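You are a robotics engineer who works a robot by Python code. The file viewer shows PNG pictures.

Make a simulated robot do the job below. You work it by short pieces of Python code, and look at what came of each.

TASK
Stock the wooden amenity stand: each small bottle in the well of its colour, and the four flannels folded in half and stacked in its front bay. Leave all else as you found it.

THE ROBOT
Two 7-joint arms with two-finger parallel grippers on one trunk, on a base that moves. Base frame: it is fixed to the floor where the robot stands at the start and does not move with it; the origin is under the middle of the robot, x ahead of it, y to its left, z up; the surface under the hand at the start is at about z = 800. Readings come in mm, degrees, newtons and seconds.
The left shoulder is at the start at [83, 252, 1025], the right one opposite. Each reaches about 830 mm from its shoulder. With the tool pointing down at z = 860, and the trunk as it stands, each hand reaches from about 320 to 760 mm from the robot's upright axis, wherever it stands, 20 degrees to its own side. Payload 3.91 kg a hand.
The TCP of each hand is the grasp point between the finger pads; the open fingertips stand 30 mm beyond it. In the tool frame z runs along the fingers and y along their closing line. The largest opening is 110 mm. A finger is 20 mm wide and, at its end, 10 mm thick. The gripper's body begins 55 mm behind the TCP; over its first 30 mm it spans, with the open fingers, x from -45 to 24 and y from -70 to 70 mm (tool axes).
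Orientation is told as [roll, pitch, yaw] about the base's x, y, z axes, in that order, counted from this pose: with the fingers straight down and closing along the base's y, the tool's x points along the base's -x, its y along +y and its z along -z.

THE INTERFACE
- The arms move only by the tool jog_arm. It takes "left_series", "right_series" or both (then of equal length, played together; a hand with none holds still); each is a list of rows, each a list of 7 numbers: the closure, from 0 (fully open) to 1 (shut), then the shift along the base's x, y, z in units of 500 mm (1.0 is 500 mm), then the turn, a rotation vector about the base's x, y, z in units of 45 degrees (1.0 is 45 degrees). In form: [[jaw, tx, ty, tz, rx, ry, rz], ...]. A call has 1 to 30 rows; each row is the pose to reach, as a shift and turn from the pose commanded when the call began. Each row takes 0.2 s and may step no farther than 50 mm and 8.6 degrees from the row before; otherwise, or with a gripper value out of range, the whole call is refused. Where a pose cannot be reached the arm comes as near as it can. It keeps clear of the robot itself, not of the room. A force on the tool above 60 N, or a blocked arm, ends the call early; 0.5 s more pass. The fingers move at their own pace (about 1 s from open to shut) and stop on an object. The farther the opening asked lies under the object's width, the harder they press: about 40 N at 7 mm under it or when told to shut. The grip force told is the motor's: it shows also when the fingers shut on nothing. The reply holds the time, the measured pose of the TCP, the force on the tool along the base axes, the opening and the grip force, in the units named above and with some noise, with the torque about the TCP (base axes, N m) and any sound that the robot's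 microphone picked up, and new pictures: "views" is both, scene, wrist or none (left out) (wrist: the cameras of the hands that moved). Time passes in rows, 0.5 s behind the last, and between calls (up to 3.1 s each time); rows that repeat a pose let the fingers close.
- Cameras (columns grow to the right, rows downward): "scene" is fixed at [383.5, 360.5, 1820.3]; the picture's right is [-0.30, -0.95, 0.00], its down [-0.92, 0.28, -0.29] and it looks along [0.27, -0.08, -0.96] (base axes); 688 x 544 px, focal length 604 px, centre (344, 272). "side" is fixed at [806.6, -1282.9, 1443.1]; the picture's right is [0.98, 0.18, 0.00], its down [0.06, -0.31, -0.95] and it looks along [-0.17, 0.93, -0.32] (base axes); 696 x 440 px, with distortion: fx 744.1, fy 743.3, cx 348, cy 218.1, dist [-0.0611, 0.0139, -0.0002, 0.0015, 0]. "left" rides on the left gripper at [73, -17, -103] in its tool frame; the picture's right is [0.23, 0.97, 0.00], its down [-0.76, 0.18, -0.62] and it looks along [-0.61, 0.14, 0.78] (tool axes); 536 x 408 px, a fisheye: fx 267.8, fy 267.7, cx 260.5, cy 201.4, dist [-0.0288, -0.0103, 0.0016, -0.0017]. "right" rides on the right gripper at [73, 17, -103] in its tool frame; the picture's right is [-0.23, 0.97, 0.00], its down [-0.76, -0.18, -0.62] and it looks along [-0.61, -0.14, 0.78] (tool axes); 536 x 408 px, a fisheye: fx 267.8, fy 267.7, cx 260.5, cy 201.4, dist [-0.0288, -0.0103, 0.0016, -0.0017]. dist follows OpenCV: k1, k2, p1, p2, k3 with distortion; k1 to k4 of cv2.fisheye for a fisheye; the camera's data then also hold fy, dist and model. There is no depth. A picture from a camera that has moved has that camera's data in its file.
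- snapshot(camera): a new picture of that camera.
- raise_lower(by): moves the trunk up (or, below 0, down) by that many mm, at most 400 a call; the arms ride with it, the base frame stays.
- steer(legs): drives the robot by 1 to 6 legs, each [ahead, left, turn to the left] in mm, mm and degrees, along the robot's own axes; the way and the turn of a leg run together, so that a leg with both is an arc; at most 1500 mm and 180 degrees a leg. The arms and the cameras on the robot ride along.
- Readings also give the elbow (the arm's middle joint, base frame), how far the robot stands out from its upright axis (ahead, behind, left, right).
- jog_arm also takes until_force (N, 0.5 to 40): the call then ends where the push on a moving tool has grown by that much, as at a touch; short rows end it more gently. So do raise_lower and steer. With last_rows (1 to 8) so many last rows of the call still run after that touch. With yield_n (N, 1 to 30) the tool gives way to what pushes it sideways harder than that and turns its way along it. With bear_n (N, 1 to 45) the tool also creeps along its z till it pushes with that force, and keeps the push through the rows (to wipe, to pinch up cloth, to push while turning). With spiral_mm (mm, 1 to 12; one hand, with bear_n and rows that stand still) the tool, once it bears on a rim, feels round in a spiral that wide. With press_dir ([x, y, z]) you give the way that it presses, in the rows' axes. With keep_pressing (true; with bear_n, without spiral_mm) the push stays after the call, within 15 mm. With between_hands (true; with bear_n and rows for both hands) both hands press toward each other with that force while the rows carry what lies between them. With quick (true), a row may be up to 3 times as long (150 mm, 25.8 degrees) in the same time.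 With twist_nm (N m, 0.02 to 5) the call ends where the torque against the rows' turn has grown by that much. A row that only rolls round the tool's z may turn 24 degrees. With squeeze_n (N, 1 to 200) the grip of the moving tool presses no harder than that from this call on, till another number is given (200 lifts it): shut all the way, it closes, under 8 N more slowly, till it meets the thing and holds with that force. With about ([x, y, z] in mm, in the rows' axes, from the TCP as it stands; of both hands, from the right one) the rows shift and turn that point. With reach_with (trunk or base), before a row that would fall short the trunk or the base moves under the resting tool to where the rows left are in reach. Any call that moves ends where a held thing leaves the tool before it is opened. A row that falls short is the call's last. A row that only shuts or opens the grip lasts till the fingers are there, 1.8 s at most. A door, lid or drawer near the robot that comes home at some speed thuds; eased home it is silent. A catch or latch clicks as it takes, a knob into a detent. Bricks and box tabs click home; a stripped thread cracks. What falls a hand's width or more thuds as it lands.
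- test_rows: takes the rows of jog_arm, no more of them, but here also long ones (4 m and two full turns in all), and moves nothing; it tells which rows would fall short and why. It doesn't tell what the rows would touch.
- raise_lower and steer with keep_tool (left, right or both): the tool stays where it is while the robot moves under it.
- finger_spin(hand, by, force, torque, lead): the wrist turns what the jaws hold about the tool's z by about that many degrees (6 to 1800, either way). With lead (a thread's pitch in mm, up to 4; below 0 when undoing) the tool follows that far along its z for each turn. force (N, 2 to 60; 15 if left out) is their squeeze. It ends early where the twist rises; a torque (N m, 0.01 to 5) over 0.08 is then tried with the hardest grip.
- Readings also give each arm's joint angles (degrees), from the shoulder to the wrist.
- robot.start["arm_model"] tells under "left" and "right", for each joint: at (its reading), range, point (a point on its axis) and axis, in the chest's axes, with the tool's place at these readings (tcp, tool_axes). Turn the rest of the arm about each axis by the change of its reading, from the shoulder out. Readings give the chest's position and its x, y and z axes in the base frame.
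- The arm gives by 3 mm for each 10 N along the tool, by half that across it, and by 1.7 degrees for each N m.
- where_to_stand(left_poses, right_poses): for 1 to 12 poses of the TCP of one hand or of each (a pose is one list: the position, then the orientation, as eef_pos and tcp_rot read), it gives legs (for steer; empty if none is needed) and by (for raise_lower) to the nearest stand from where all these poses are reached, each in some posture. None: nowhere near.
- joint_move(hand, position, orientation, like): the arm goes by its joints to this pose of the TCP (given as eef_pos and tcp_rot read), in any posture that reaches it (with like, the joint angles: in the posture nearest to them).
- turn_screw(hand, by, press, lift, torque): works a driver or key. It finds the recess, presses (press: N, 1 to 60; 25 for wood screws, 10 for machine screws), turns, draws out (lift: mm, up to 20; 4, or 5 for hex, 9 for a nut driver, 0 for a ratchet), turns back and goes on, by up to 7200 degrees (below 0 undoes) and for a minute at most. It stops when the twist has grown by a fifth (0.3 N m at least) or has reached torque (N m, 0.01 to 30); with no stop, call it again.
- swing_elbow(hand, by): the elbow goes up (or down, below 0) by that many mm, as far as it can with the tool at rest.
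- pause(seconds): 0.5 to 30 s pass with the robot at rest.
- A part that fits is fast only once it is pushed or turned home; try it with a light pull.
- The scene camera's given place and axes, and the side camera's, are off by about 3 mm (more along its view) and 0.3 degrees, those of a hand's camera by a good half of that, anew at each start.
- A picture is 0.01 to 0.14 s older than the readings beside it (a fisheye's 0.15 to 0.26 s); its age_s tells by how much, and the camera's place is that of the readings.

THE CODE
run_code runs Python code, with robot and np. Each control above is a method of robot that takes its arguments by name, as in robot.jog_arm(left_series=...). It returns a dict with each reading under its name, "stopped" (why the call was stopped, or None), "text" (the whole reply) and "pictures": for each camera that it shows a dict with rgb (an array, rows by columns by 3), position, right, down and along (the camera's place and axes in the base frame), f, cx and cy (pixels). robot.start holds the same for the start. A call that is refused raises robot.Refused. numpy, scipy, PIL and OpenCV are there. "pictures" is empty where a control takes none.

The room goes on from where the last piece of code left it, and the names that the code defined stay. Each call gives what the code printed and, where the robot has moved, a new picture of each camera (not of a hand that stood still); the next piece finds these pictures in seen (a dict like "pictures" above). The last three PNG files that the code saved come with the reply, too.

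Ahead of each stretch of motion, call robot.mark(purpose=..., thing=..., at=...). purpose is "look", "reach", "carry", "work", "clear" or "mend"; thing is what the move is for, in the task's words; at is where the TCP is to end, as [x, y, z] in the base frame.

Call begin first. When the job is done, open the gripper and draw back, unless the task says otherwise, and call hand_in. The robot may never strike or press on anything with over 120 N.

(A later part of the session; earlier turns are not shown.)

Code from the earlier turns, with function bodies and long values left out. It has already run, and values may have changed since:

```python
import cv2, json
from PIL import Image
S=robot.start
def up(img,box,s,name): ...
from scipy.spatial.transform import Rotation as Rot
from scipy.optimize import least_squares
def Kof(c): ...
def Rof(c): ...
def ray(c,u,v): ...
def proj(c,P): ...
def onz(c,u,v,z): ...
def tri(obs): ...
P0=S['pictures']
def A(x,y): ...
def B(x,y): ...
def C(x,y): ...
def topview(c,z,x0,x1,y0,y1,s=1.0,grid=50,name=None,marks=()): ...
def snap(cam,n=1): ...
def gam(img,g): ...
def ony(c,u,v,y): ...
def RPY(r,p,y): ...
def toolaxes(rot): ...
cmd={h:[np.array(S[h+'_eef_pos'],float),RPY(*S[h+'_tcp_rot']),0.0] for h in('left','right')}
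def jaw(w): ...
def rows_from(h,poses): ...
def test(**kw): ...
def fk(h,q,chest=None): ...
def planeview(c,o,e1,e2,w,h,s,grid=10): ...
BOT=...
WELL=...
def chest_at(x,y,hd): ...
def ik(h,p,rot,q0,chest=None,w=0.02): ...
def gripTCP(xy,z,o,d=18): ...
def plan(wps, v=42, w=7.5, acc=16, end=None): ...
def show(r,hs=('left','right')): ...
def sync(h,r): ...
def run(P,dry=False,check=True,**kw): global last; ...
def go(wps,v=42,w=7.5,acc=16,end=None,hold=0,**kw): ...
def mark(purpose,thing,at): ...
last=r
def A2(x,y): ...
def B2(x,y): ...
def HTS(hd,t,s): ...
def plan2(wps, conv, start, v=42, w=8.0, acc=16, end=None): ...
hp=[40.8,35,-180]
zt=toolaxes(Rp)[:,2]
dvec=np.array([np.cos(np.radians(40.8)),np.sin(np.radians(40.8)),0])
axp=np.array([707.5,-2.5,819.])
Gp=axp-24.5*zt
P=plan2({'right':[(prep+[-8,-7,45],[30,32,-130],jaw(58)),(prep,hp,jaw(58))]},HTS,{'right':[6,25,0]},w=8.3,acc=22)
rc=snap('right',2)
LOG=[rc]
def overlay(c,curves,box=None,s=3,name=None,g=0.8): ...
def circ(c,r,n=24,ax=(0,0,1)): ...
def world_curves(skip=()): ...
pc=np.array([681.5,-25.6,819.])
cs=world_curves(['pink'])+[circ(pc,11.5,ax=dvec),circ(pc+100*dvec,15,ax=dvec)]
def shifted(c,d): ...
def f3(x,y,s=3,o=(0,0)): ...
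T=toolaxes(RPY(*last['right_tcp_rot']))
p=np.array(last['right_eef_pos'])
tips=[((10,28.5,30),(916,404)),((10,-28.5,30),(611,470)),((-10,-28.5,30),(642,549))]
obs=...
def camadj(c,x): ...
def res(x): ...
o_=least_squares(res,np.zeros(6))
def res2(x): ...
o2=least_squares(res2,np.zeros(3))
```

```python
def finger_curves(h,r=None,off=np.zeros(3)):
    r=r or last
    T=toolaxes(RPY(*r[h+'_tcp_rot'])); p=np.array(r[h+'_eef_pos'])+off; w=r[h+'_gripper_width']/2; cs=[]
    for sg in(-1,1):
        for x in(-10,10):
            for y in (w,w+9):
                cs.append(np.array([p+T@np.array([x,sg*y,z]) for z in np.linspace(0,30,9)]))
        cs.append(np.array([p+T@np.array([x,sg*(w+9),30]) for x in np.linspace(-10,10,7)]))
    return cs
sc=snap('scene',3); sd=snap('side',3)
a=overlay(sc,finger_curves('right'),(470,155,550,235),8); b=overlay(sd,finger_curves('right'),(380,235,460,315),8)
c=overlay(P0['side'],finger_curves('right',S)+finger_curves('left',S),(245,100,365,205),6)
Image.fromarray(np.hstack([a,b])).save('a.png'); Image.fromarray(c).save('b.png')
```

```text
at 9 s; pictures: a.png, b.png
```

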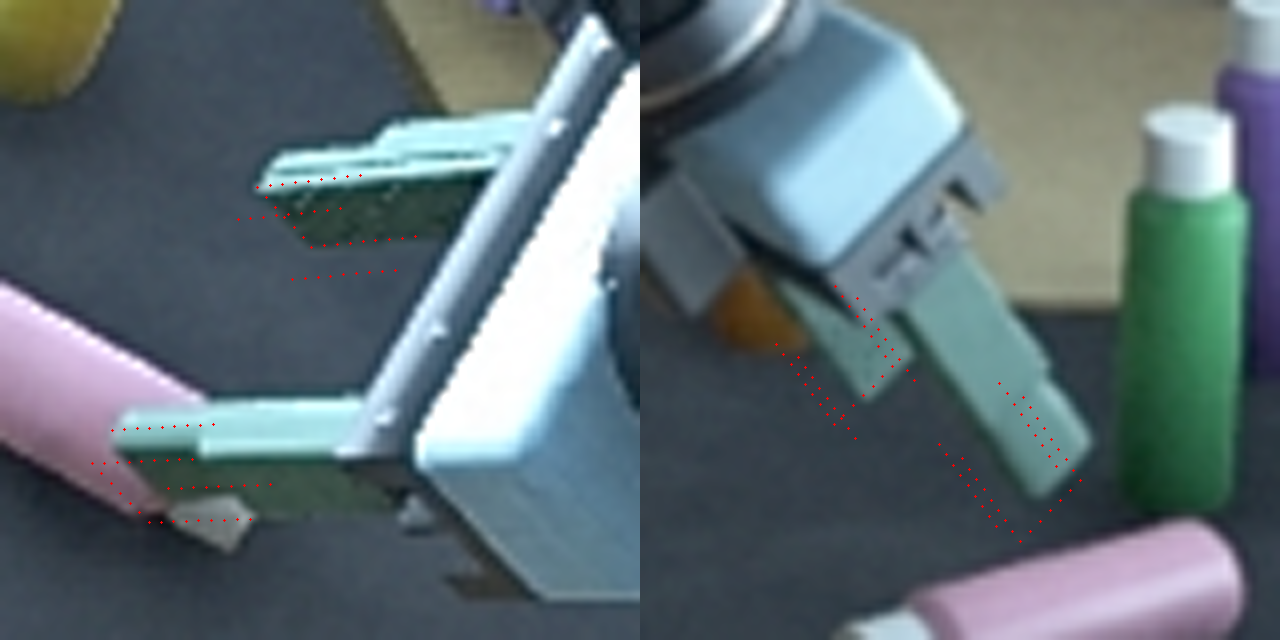

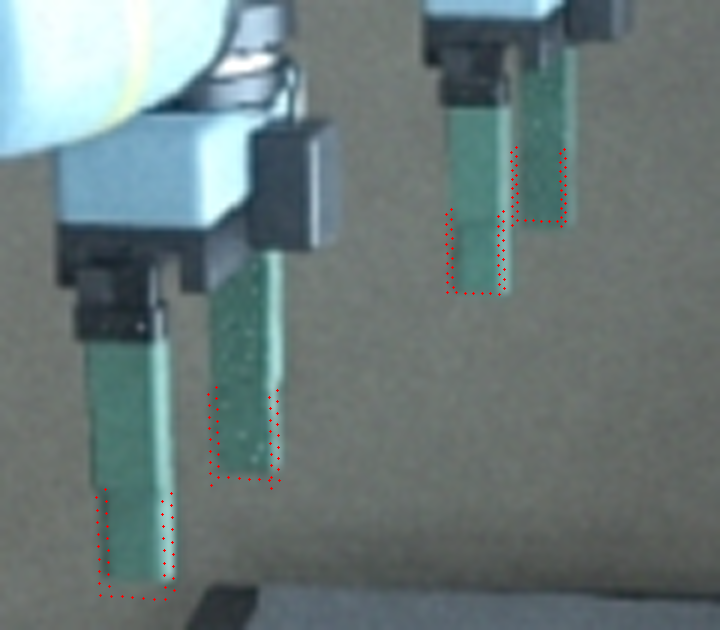

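```python
offR=np.array([3.7,-2,10.])
axw=pc+38*dvec
Gp=axw-offR-24.5*zt; print(Gp)
mark('mend','fallen pink bottle',Gp)
P=plan({'right':[(Gp+[-1,-1,25],None,None),(Gp,None,None)]},v=25,acc=12,end=7)
P['right']+=[P['right'][-1],(Gp,P['right'][-1][1],1.0)]
r=run(P,squeeze_n=18)
```

```text
[695.9  -8.  829.1]
t 12.2 stopped: None
right pos [696.5  -8.  829.4] cmd [695.9  -8.  829.1] rot [-0.1, 34.8, -139.0] F [0.5, 0.0, 0.4] w 29.1 gf 15.0 
   q [119.5, 15.3, -88.8, 69.5, -103.5, 54.4, 16.3] elb [411.0, -310.9, 997.0]
  > right joints allow a turn about the tool's z of: [160.0, -190.0]
at 12 s; pictures: scene, right, side
```

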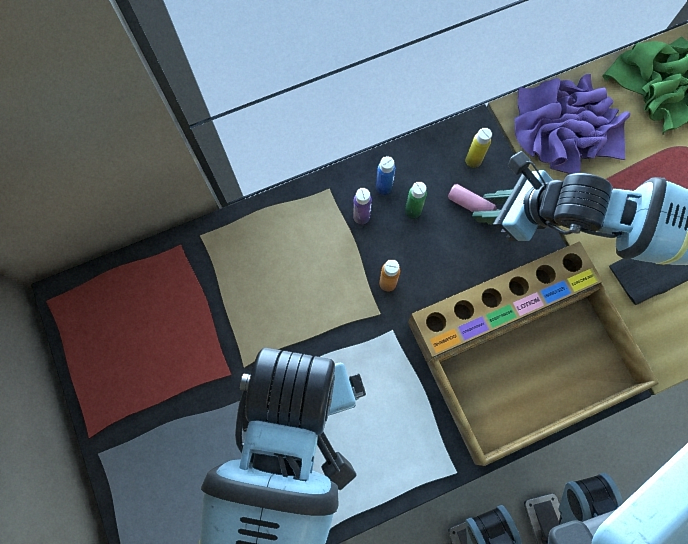

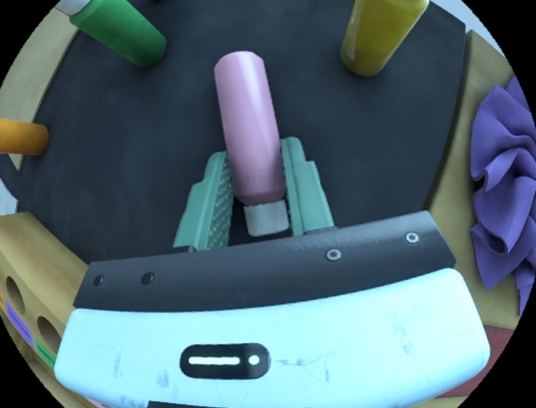

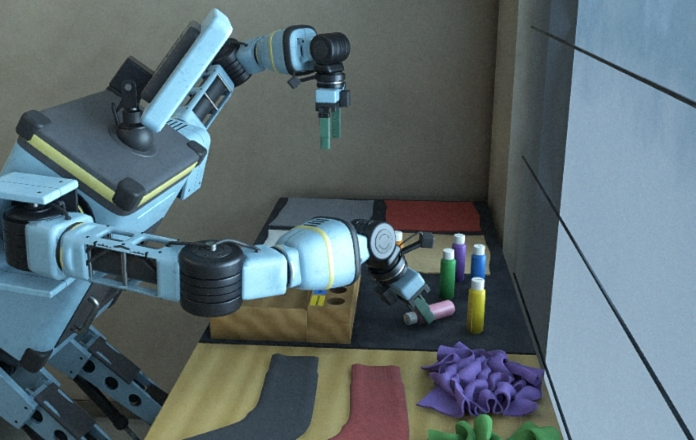

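```python
LOG.append(seen['right'])
hw=[12,55,0]; Rw=HTS(*hw)
Wp=np.array([*WELL['pink'],873+65+14.])-np.array([2,-1,6])-24.5*toolaxes(Rw)[:,2]
P=plan2({'right':[(Gp+[-4,0,65],[40,36,-172],None),(np.array([635,0,960.]),[30,44,-110],None),(np.array([555,8,978.]),[18,52,-35],None),(Wp,hw,None)]},HTS,{'right':hp},w=8.3,acc=20,end=14)
print(len(P['right']))
mark('carry','pink bottle',Wp+[0,0,-45])
r=run(P)
rc=snap('right',2); sd=snap('side',3); sc=snap('scene',2); LOG.append(rc)
Tb=toolaxes(cmd['right'][1]); gp=cmd['right'][0]+24.5*Tb[:,2]
cs=[circ([*WELL[k],873],16.3) for k in WELL]
overlay(rc,cs+[circ(gp-[0,0,62],15),circ(gp,15)],(130,0,400,220),4,'a.png')
overlay(sd,cs+[circ(gp-[0,0,62],15),circ(gp+[0,0,38],11.5)],(290,210,390,320),8,'b.png')
```

```text
23
t 17.2 stopped: None
right pos [526.1  10.1 960.2] cmd [526.3   9.8 960.1] rot [-0.3, -54.9, 12.3] F [0.1, -0.1, -0.2] w 28.8 gf 15.0 
   q [152.2, 15.5, -108.1, 119.8, -128.4, 73.7, -75.7] elb [378.0, -314.1, 1170.0]
  > right joints allow a turn about the tool's z of: [290.0, -110.0]
at 17 s; pictures: scene, right, side, a.png, b.png
```

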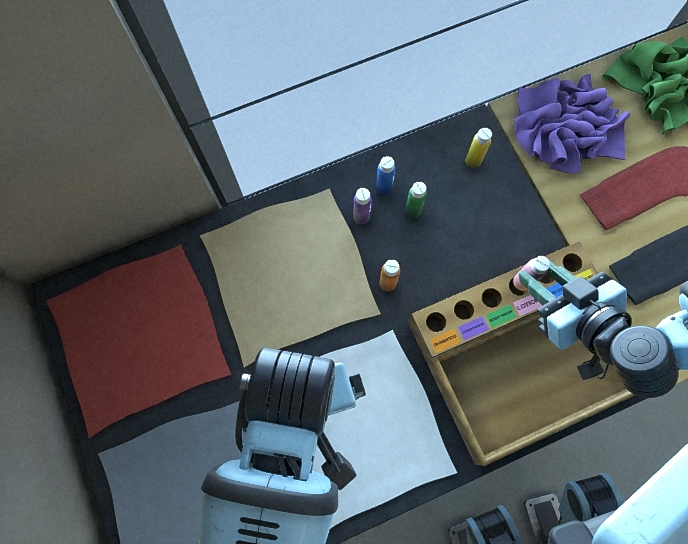

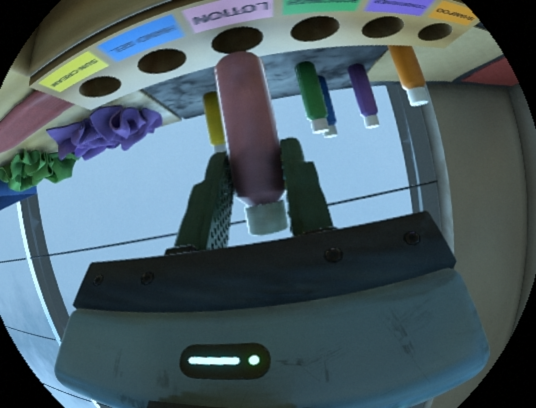

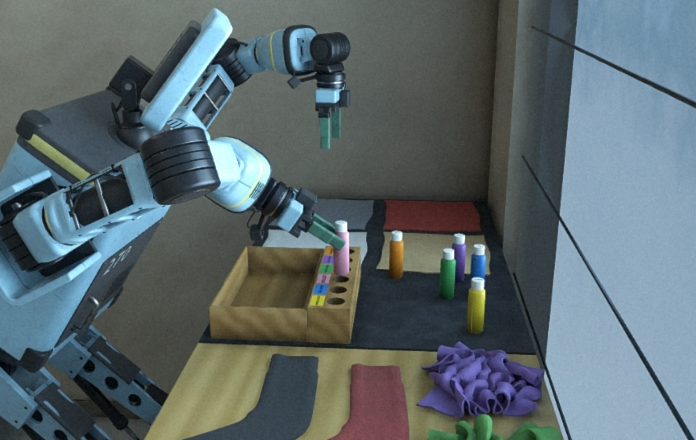

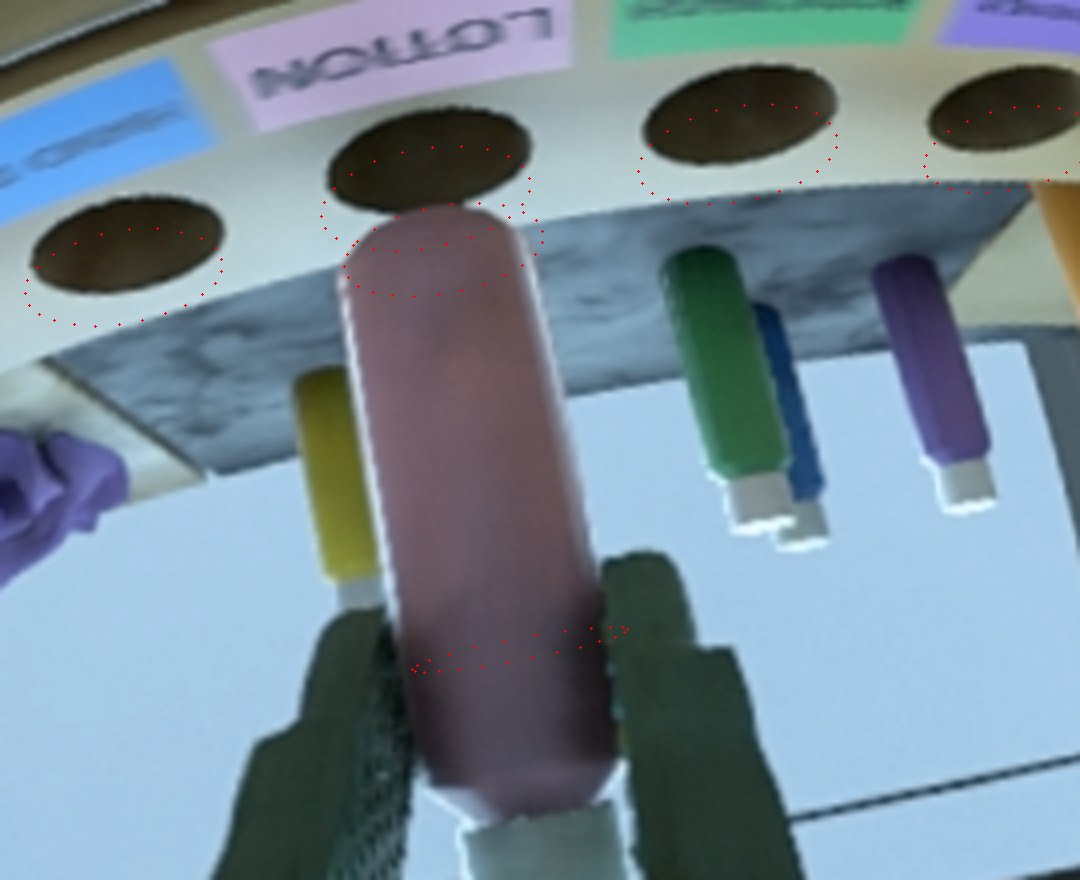

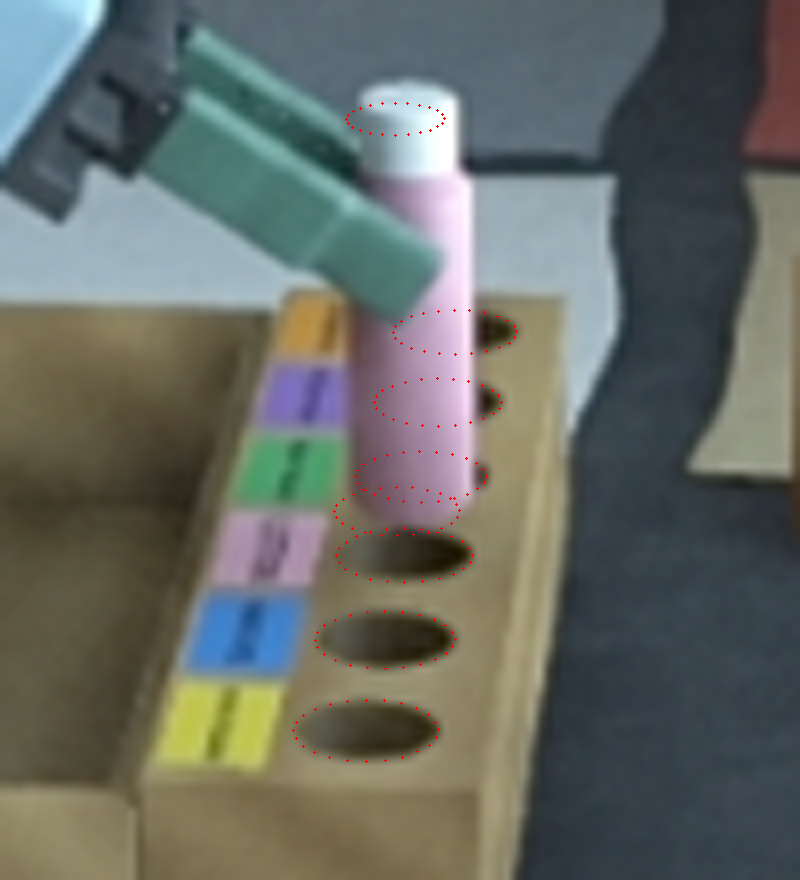

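```python
def azview(c,xy,ztop=985,zbot=850,hw=25,s=7,g=0.7):
    c=dict(c); c['rgb']=gam(c['rgb'],g)
    b=np.array([xy[0],xy[1],ztop],float); d=b-c['position']; e=np.array([d[1],-d[0],0]); e/=np.linalg.norm(e)
    im=planeview(c,b-hw*e,e,[0,0,-1],2*hw,ztop-zbot,s,grid=5); return im,e
def edges(c,xy,z0,z1,hw=24,rad=15,tol=6):
    # left and right silhouette positions (mm along e) from colour gradients, mean over z0..z1
    b=np.array([xy[0],xy[1],z1],float); d=b-c['position']; e=np.array([d[1],-d[0],0]); e/=np.linalg.norm(e)
    s=10; im=planeview(c,b-hw*e,e,[0,0,-1],2*hw,z1-z0,s,grid=0).astype(float)
    pr=cv2.GaussianBlur(im.mean(0)[None],(0,0),3)[0]; gr=np.linalg.norm(np.gradient(pr,axis=0),axis=1); x=(np.arange(len(gr))+.5)/s-hw
    o=[]
    for sg in(-1,1):
        m=np.abs(x-sg*rad)<tol; o.append(x[m][np.argmax(gr[m])])
    return np.array(o),e
def wellcheck(k,wc,name='a.png'):
    ims=[]
    for nm,c in(('wrist',wc),('side',sd)):
        im,e=azview(c,WELL[k]); ims.append(im)
        print(nm,'e',np.round(e,2).tolist())
    Image.fromarray(np.hstack(ims)).save(name)
wellcheck('pink',rc)
for c in (rc,sd):
    print(edges(c,WELL['pink'],895,910)[0],edges(c,WELL['pink'],915,930)[0])
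def fitwells(c,keys,thr=0.55,rot=0.3):
    g=cv2.GaussianBlur(c['rgb'].astype(np.float32)[...,:2].mean(2),(0,0),0.7); pts=[]
    for k in keys:
        uv=proj(c,[*WELL[k],873]); x0,y0=int(uv[0]),int(uv[1])
        sub=g[max(0,y0-14):y0+15,max(0,x0-14):x0+15]
        sb=cv2.GaussianBlur(sub,(0,0),2.5); iy,ix=np.unravel_index(np.argmin(sb),sb.shape); sx,sy=ix+max(0,x0-14),iy+max(0,y0-14)
        win=g[max(0,sy-30):sy+31,max(0,sx-40):sx+41]; hi=np.percentile(win,65); lo=np.percentile(win,8)
        m=(cv2.resize(g,None,fx=4,fy=4,interpolation=cv2.INTER_CUBIC)<(lo+hi)/2).astype(np.uint8)
        n,lab=cv2.connectedComponents(m); mm=(lab==lab[sy*4+2,sx*4+2]).astype(np.uint8)
        ct=max(cv2.findContours(mm,cv2.RETR_EXTERNAL,cv2.CHAIN_APPROX_NONE)[0],key=len)[:,0]
        ct=(ct[::max(1,len(ct)//40)]+.5)/4-.5
        pts.append((k,np.array([ray(c,*p) for p in ct])))
    def f(x):
        Rr=Rot.from_rotvec(np.radians(x[3:6])); o=np.array(c['position'])+x[:3]; out=[]
        for k,D in pts:
            D=Rr.apply(D); Pp=o+D*((873-o[2])/D[:,2:3]); out.append(np.linalg.norm(Pp[:,:2]-WELL[k],axis=1)-x[6])
        return np.r_[np.concatenate(out),x[3:6]/rot]
    o=least_squares(f,np.r_[np.zeros(6),16.3],loss='soft_l1',f_scale=0.5)
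    print('cam offset',np.round(o.x,2).tolist(),'med res',np.median(np.abs(o.fun)).round(2))
    return camadj(c,o.x[:6]),o.x
rca,x=fitwells(rc,['yellow','blue','green','purple','orange'])
print(edges(rca,WELL['pink'],895,910)[0],edges(rca,WELL['pink'],915,930)[0])
wellcheck('pink',rca)
```

```text
wrist e [0.08, -1.0, 0.0]
side e [0.98, 0.2, 0.0]
[-12.9  15.8] [-13.8  15.9]
[-13.3  16.6] [-13.6  16.5]
cam offset [2.0, -1.95, 5.14, 0.9, -0.21, -0.4, 15.69] med res 0.19
[-10.4  17.5] [-10.6  18.1]
wrist e [0.1, -1.0, 0.0]
side e [0.98, 0.2, 0.0]
at 17 s; pictures: a.png
```

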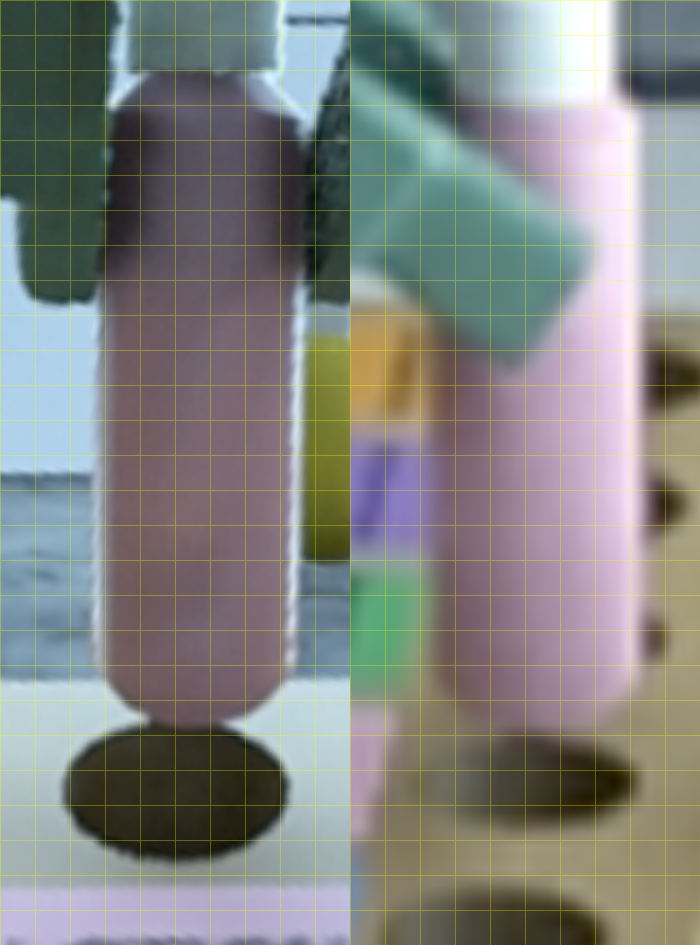

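```python
p0=cmd['right'][0].copy(); d=np.array([-2.3,2.7,0])
mark('carry','pink bottle',p0+d+[0,0,-47])
r=go({'right':[(p0+d+[0,0,-7],None,None),(p0+d+[0,0,-52],None,None)]},v=5,acc=5,until_force=4)
print(cmd['right'][0]-p0)
```

```text
t 20.0 stopped: stopped in row 12 (right hand): the force on the tool changed by as much as was asked; the commanded pose now lies on the row's line, as far along as the tool got
right pos [523.7  12.9 916.4] cmd [523.7  12.9 916.4] rot [-0.2, -54.9, 12.1] F [0.2, 0.3, 0.0] w 28.8 gf 15.1 
   q [147.4, 13.7, -111.2, 120.3, -135.0, 74.9, -71.3] elb [391.0, -302.9, 1144.0]
  > right joints allow a turn about the tool's z of: [290.0, -120.0]
  > stopped in row 12 (right hand): the force on the tool changed by as much as was asked; the commanded pose now lies on the row's line, as far along as the tool got
[ -2.6   3.1 -43.7]
at 20 s; pictures: scene, right, side
```

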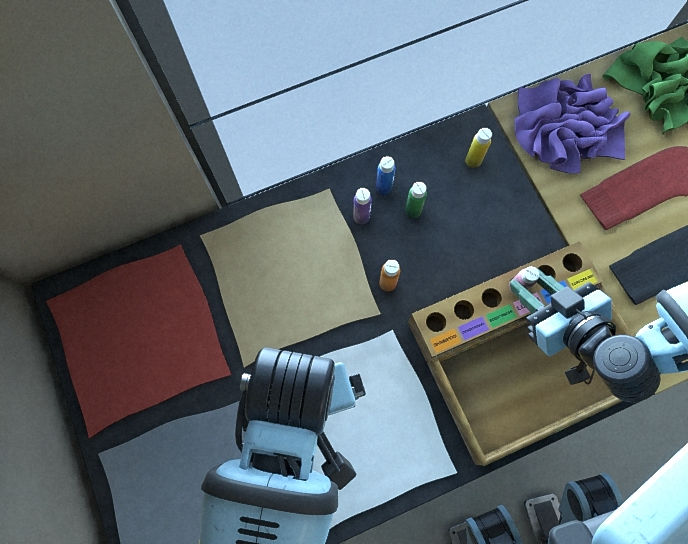

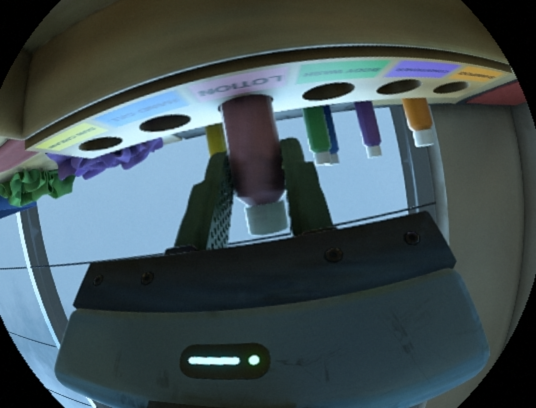

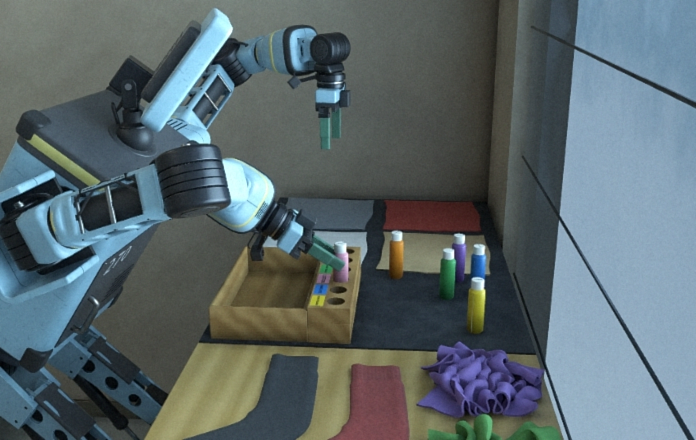

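```python
p0=cmd['right'][0].copy()
oY=[0,-44,12]; zy=toolaxes(RPY(*oY))[:,2]
GY=gripTCP(BOT['yellow'],875,oY)-offR; preY=GY-38*zy+[0,0,10]
mark('clear','pink bottle',p0+[0,0,70])
r=run({'right':[(p0,cmd['right'][1],jaw(46))]},check=False)
mark('reach','yellow bottle',GY)
r=go({'right':[(p0+[-3,-1,40],None,jaw(48)),(np.array([570,-5,995.]),[0,-51,12],jaw(56)),(np.array([680,-25,985.]),[0,-46,12],None),(preY,oY,None)]})
rc=snap('right',2); sd=snap('side',3); LOG.append(rc)
def botcheck(k,h,wc,name='a.png',z=(825,850)):
    T=toolaxes(RPY(*last[h+'_tcp_rot']))
    im=overlay(wc,[circ([*BOT[k],907],11.5),circ([*BOT[k],808],15)],(130,30,400,260),3)
    im2=overlay(sd,finger_curves(h),tuple(int(v) for v in np.r_[proj(sd,[*BOT[k],880])-[60,43],proj(sd,[*BOT[k],880])+[40,43]]),8)
    H=min(len(im),len(im2)); Image.fromarray(np.hstack([im[:H],im2[:H]])).save(name)
botcheck('yellow','right',shifted(rc,offR))
```

```text
t 20.6 stopped: None
right pos [523.7  12.8 916.4] cmd [523.7  12.9 916.4] rot [-0.2, -54.9, 12.1] F [-0.1, 0.3, 0.2] w 45.8 gf 0.1 
   q [147.4, 13.7, -111.2, 120.4, -135.0, 74.9, -71.3] elb [390.9, -304.1, 1144.0]
  > right joints allow a turn about the tool's z of: [290.0, -120.0]
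t 23.2 stopped: None
right pos [766.  -26.9 915.3] cmd [765.6 -26.2 915.3] rot [0.3, -44.2, 11.7] F [0.3, 0.0, 0.3] w 56.0 gf 0.0 
   q [134.5, 7.5, -104.8, 58.5, -106.9, 50.9, -129.6] elb [413.0, -267.1, 1076.1]
  > right joints allow a turn about the tool's z of: [330.0, -40.0]
at 23 s; pictures: scene, right, side, a.png
```

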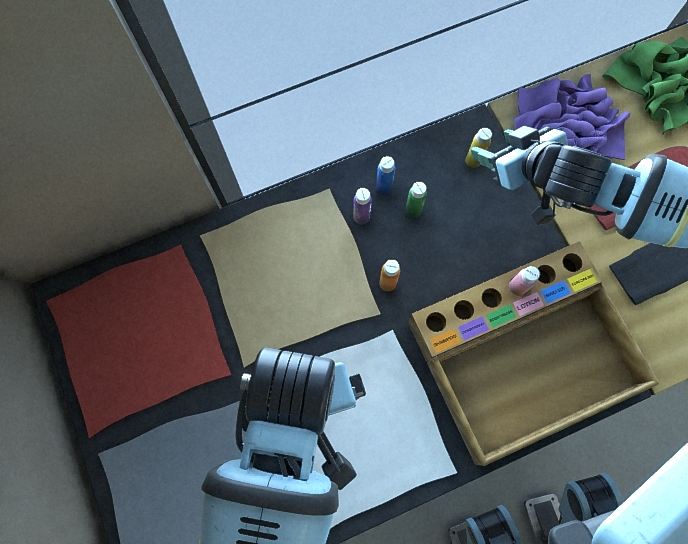

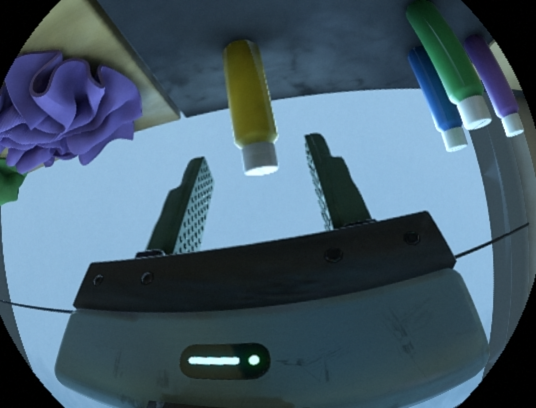

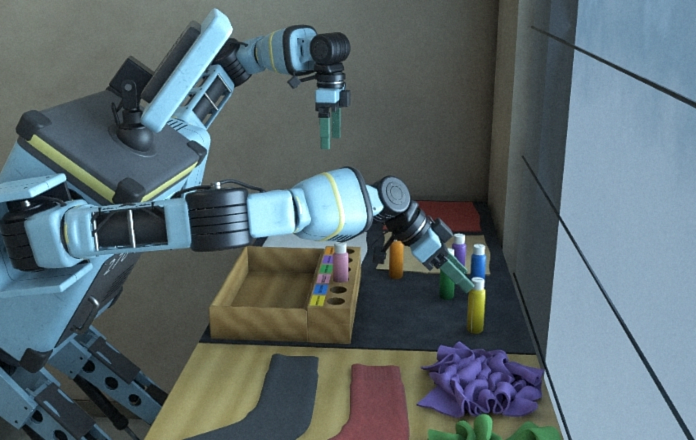

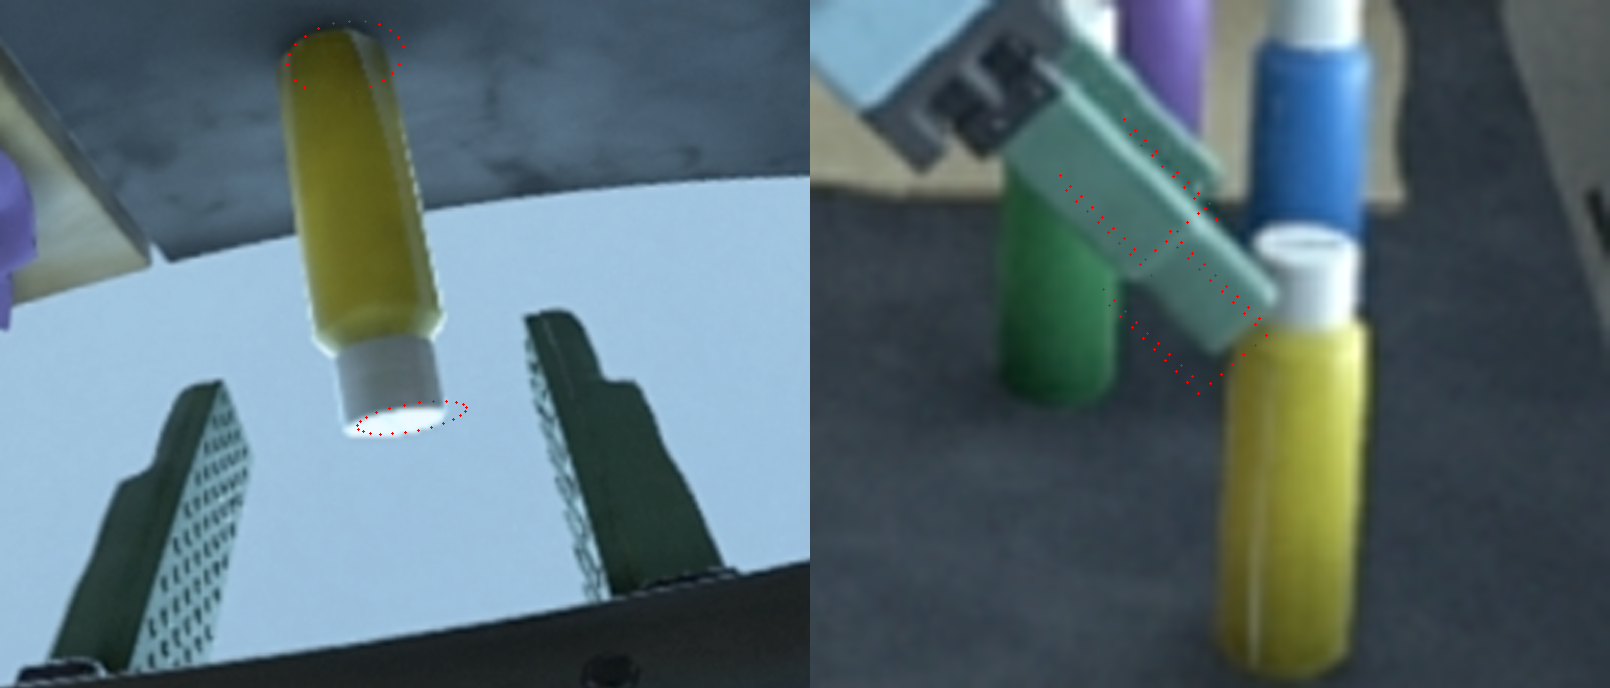

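```python
def grip(h,G,sq=18,via=None):
    P=plan({h:([(via,None,None)] if via is not None else [])+[(G,None,None)]},v=25,acc=12,end=8)
    P[h]+=[P[h][-1],(G,P[h][-1][1],1.0)]
    r=run(P,squeeze_n=sq); assert 26<r[h+'_gripper_width']<32; return r
GY=GY+[0,-1.5,0]
mark('reach','yellow bottle',GY)
r=grip('right',GY)
oW=[0,-44,8]
WY=gripTCP(WELL['yellow'],956,oW)-np.array([4.4,-3.5,5])
mark('carry','yellow bottle',WY+[0,0,-44])
r=go({'right':[(GY+[-8,-2,45],None,None),(np.array([680,-62,975.]),[0,-44,10],None),(WY+[25,3,14],oW,None),(WY,oW,None)]},end=10)
def wellmeasure(h,k,keys):
    global sd,sc
    wc=snap(h,2); sd=snap('side',3); LOG.append(wc)
    wa,x=fitwells(wc,keys)
    E=[];m=[]
    for c in(wa,sd):
        a,e=edges(c,WELL[k],893,905); b,_=edges(c,WELL[k],908,920); print(a,b); E.append(e[:2]); m.append(a.mean())
    d=np.linalg.solve(np.array(E),np.array(m)); print('bottle - well',d)
    wellcheck(k,wa); return d
d=wellmeasure('right','yellow',['blue','green','purple'])
```

```text
t 26.3 stopped: None
right pos [791.7 -22.5 877.6] cmd [791.5 -22.2 877.9] rot [0.3, -44.2, 11.7] F [0.5, -0.1, 0.2] w 29.1 gf 15.3 
   q [128.9, 2.0, -104.4, 45.7, -105.5, 46.8, -136.5] elb [415.9, -234.9, 1044.0]
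  > right joints allow a turn about the tool's z of: [320.0, -30.0]
t 28.8 stopped: None
right pos [542.3 -85.3 964.3] cmd [541.9 -84.3 963.9] rot [-0.1, -44.1, 8.1] F [0.1, 0.3, -0.3] w 28.8 gf 14.8 
   q [149.6, 32.0, -103.4, 121.0, -116.2, 73.5, -92.3] elb [355.0, -404.0, 1145.9]
  > right joints allow a turn about the tool's z of: [300.0, -90.0]
cam offset [8.01, -2.93, 6.6, 0.59, 0.02, 1.15, 15.21] med res 0.42
[-15.3  14.6] [-15.3  13. ]
[-14.6  15.5] [-14.4  15.5]
bottle - well [0.4 0.4]
wrist e [0.02, -1.0, 0.0]
side e [0.98, 0.2, 0.0]
at 29 s; pictures: scene, right, side, a.png
```

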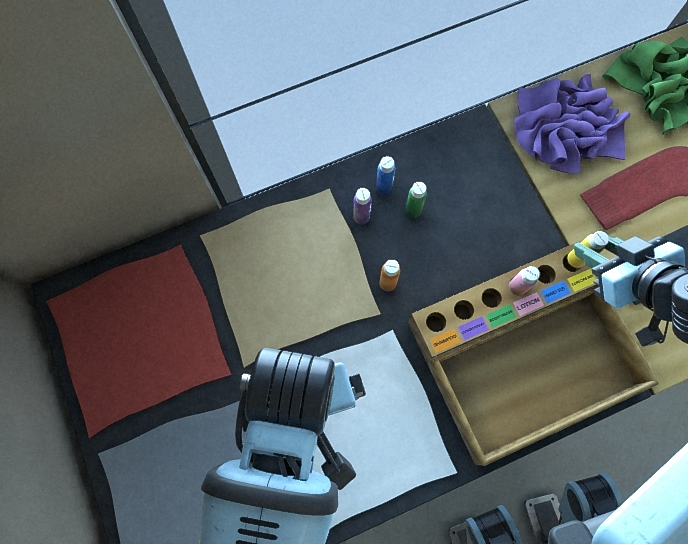

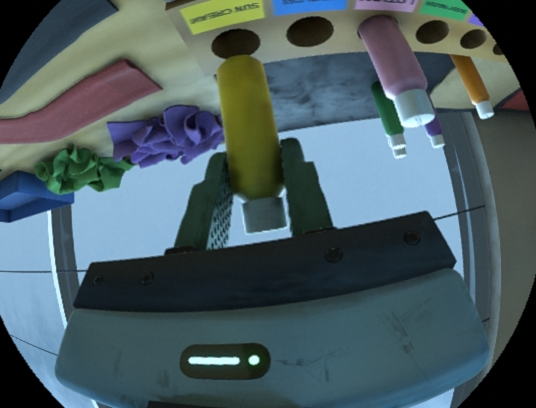

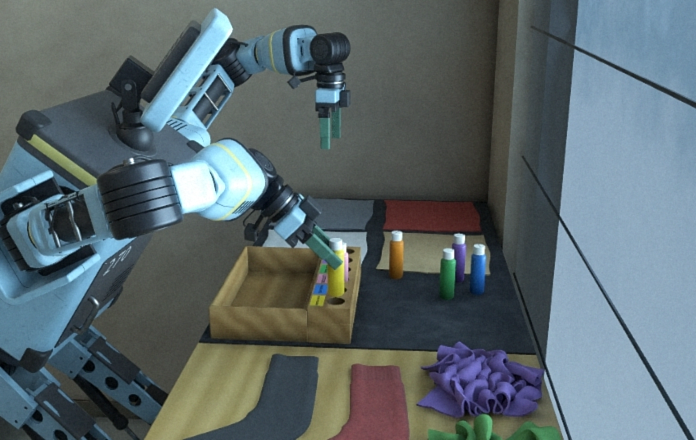

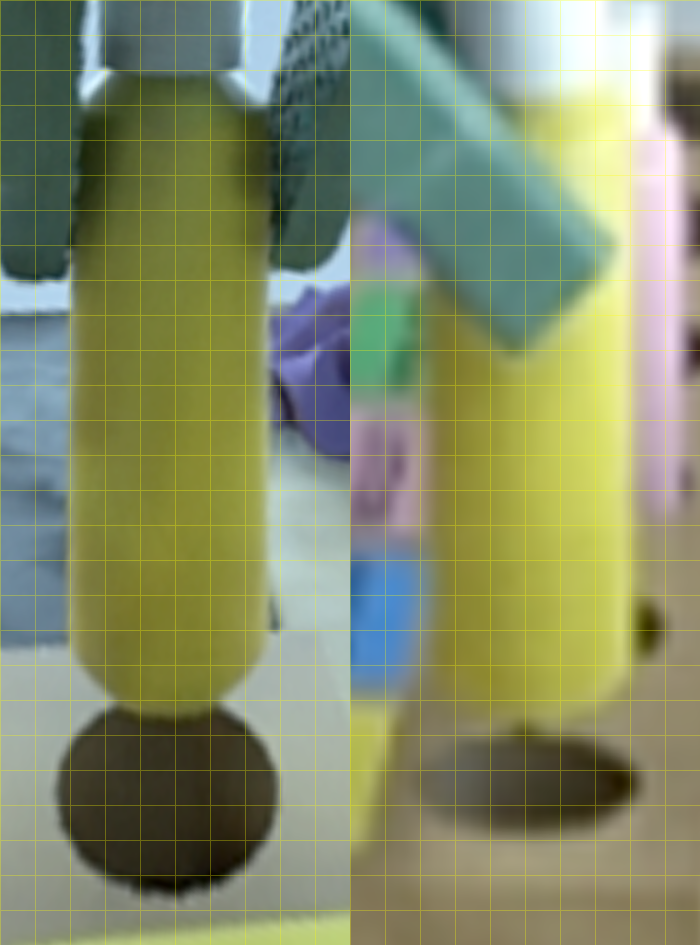

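```python
def insert(h,k,d,depth=54,fast=0):
    p0=cmd[h][0].copy(); d=np.array([d[0],d[1],0.])
    mark('carry',k+' bottle',p0+d+[0,0,-46])
    r=go({h:[(p0+d+[0,0,-6],None,None),(p0+d+[0,0,-depth],None,None)]},v=5,acc=5,until_force=4)
    dz=p0[2]-cmd[h][0][2]; print('went down',dz); return dz
dz=insert('right','yellow',(-0.3,-0.3))
assert dz>38
p0=cmd['right'][0].copy()
restR=np.array([450,-270,1020.])
mark('clear','yellow bottle',restR)
r=run({'right':[(p0,cmd['right'][1],jaw(44))]},check=False)
r=go({'right':[(p0+[-14,-2,42],None,jaw(46)),(np.array([485,-150,1005.]),[0,-25,-15],None),(restR,[0,0,-50],None)]})
```

```text
t 31.6 stopped: stopped in row 11 (right hand): the force on the tool changed by as much as was asked; the commanded pose now lies on the row's line, as far along as the tool got
right pos [542.1 -84.5 920. ] cmd [542.1 -84.5 920. ] rot [-0.1, -44.0, 8.1] F [-0.3, 0.1, 1.1] w 28.8 gf 14.9 
   q [144.8, 31.5, -106.1, 122.3, -123.3, 72.8, -88.5] elb [365.9, -401.1, 1121.9]
  > right joints allow a turn about the tool's z of: [310.0, -100.0]
  > stopped in row 11 (right hand): the force on the tool changed by as much as was asked; the commanded pose now lies on the row's line, as far along as the tool got
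went down 43.948116406095664
t 32.1 stopped: None
right pos [542.1 -84.5 919.9] cmd [542.1 -84.5 920. ] rot [-0.1, -44.0, 8.1] F [0.0, -0.3, 0.5] w 43.8 gf 0.0 
   q [144.8, 31.5, -106.1, 122.3, -123.3, 72.8, -88.5] elb [365.9, -401.1, 1121.9]
  > right joints allow a turn about the tool's z of: [310.0, -100.0]
t 35.5 stopped: None
right pos [ 449.9 -270.3 1020.6] cmd [ 450. -270. 1020.] rot [0.1, -0.1, -50.1] F [0.0, -0.2, 0.2] w 43.8 gf 0.1 
   q [153.5, 55.3, -92.9, 111.4, -66.6, 103.2, -71.5] elb [271.1, -508.8, 1127.8]
  > right joints allow a turn about the tool's z of: [240.0, -100.0]
at 35 s; pictures: scene, right, side
```

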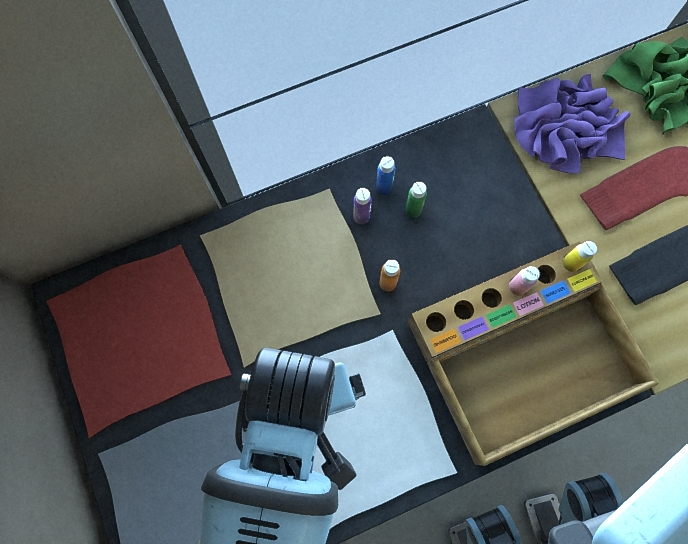

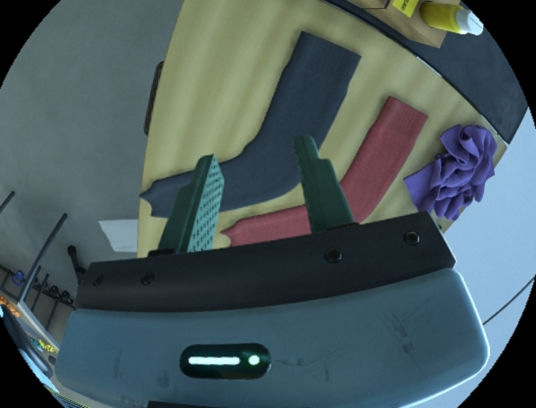

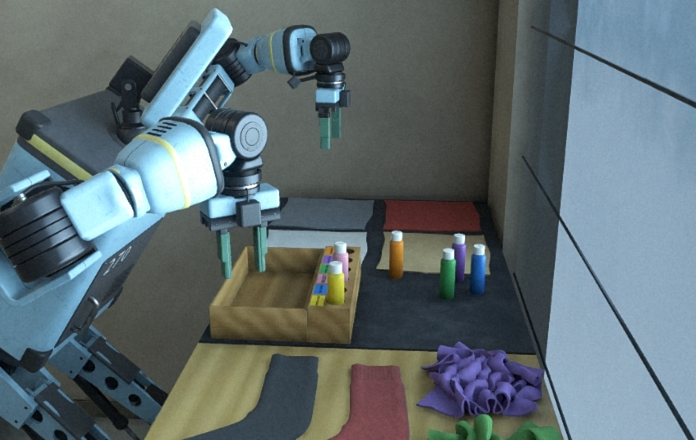

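```python
oO=[0,-25,6]
preO=gripTCP(BOT['orange'],875,oO)+np.array([-30,5,115])
q1,e=ik('left',preO,RPY(*oO),np.array([150,40,-98,95,90,-85,60.])); print(preO,q1,e)
q0=np.array(last['left_joint angles'])
def wallv(p): return -p[...,0]*np.sin(np.radians(6.1))+p[...,1]*np.cos(np.radians(6.1))
for s_ in np.linspace(0,1,11):
    t,a,pts=fk('left',q0+(q1-q0)*s_); print(t,a[:,2].round(2).tolist(),'elbow',pts[3],'gap',round(711-wallv(pts[3])-80),'wrist',pts[5])
```

```text
[ 594.1  209.2 1006.3] [150.1  40.5 -98.4  99.3  88.1 -84.4  64.4] 0.001350594123621108
[ 446.9  393.9 1082.5] [0.01, -0.0, -1.0] elbow [ 164.9  511.5 1219.4] gap 140 wrist [ 445.3  394.  1272.5]
[ 428.2  462.  1071.7] [0.09, -0.07, -0.99] elbow [ 119.3  542.6 1186.4] gap 104 wrist [ 411.1  474.5 1260.6]
[ 416.   505.5 1041.3] [0.15, -0.15, -0.98] elbow [  92.4  565.8 1140.2] gap 78 wrist [ 387.   533.9 1226.9]
[ 419.2  520.5 1000.4] [0.19, -0.24, -0.95] elbow [  87.9  580.1 1089.2] gap 64 wrist [ 382.2  566.1 1181.1]
[439.6 507.2 961.3] [0.21, -0.32, -0.92] elbow [ 105.5  585.1 1042.7] gap 60 wrist [ 399.1  568.5 1136.6]
[472.4 469.5 934.2] [0.21, -0.38, -0.9] elbow [ 141.6  580.8 1009.1] gap 69 wrist [ 432.3  541.8 1105.3]
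[509.1 414.7 924.1] [0.2, -0.4, -0.9] elbow [189.4 567.5 994.7] gap 87 wrist [ 471.2  490.5 1094.2]
[541.8 352.1 930.3] [0.2, -0.37, -0.91] elbow [ 240.4  546.2 1002.6] gap 113 wrist [ 504.3  421.5 1103.1]
[566.  291.4 948.3] [0.23, -0.28, -0.93] elbow [ 285.7  517.8 1032.3] gap 146 wrist [ 523.   344.  1125.7]
[582.4 241.6 973.9] [0.3, -0.14, -0.94] elbow [ 317.6  483.9 1080. ] gap 184 wrist [ 525.2  267.5 1153.2]
[ 594.1  209.2 1006.3] [0.42, 0.04, -0.91] elbow [ 330.4  445.6 1139.6] gap 223 wrist [ 514.2  200.8 1178.5]
at 35 s; pictures: none, as the robot has not moved
```

```python
GO=gripTCP(BOT['orange'],875,oO)
mark('reach','orange bottle',GO)
r=robot.joint_move(hand='left',position=[float(x) for x in preO],orientation=oO,like=[float(x) for x in q1]); last=r
cmd['left'][0]=preO.copy(); cmd['left'][1]=RPY(*oO); show(r,['left'])
assert np.linalg.norm(np.array(r['left_eef_pos'])-preO)<4
zo=toolaxes(RPY(*oO))[:,2]
r=go({'left':[(GO-40*zo+[0,0,12],None,jaw(60))]},v=30)
lc=snap('left',2); sd=snap('side',3); sc=snap('scene',2); LOG.append(lc)
botcheck('orange','left',lc)
a=overlay(sc,finger_curves('left'),(350,230,450,330),7,'b.png')
```

```text
t 41.0 stopped: None
left pos [ 594.6  209.5 1006.6] cmd [ 594.1  209.2 1006.3] rot [0.1, -25.0, 6.1] F [-0.1, 0.4, 0.0] w 110.1 gf 0.0 
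   q [150.0, 40.4, -98.1, 99.1, 88.0, -84.7, 64.4] elb [331.1, 445.1, 1139.0]
t 42.5 stopped: None
left pos [607.4 201.8 939.5] cmd [607.3 202.4 939.6] rot [0.2, -24.9, 5.8] F [0.0, 0.2, 0.1] w 59.8 gf 0.1 
   q [144.0, 39.6, -101.6, 100.2, 82.0, -78.4, 67.4] elb [344.1, 441.0, 1112.0]
  > left joints allow a turn about the tool's z of: [240.0, -100.0]
at 42 s; pictures: scene, left, side, a.png, b.png
```

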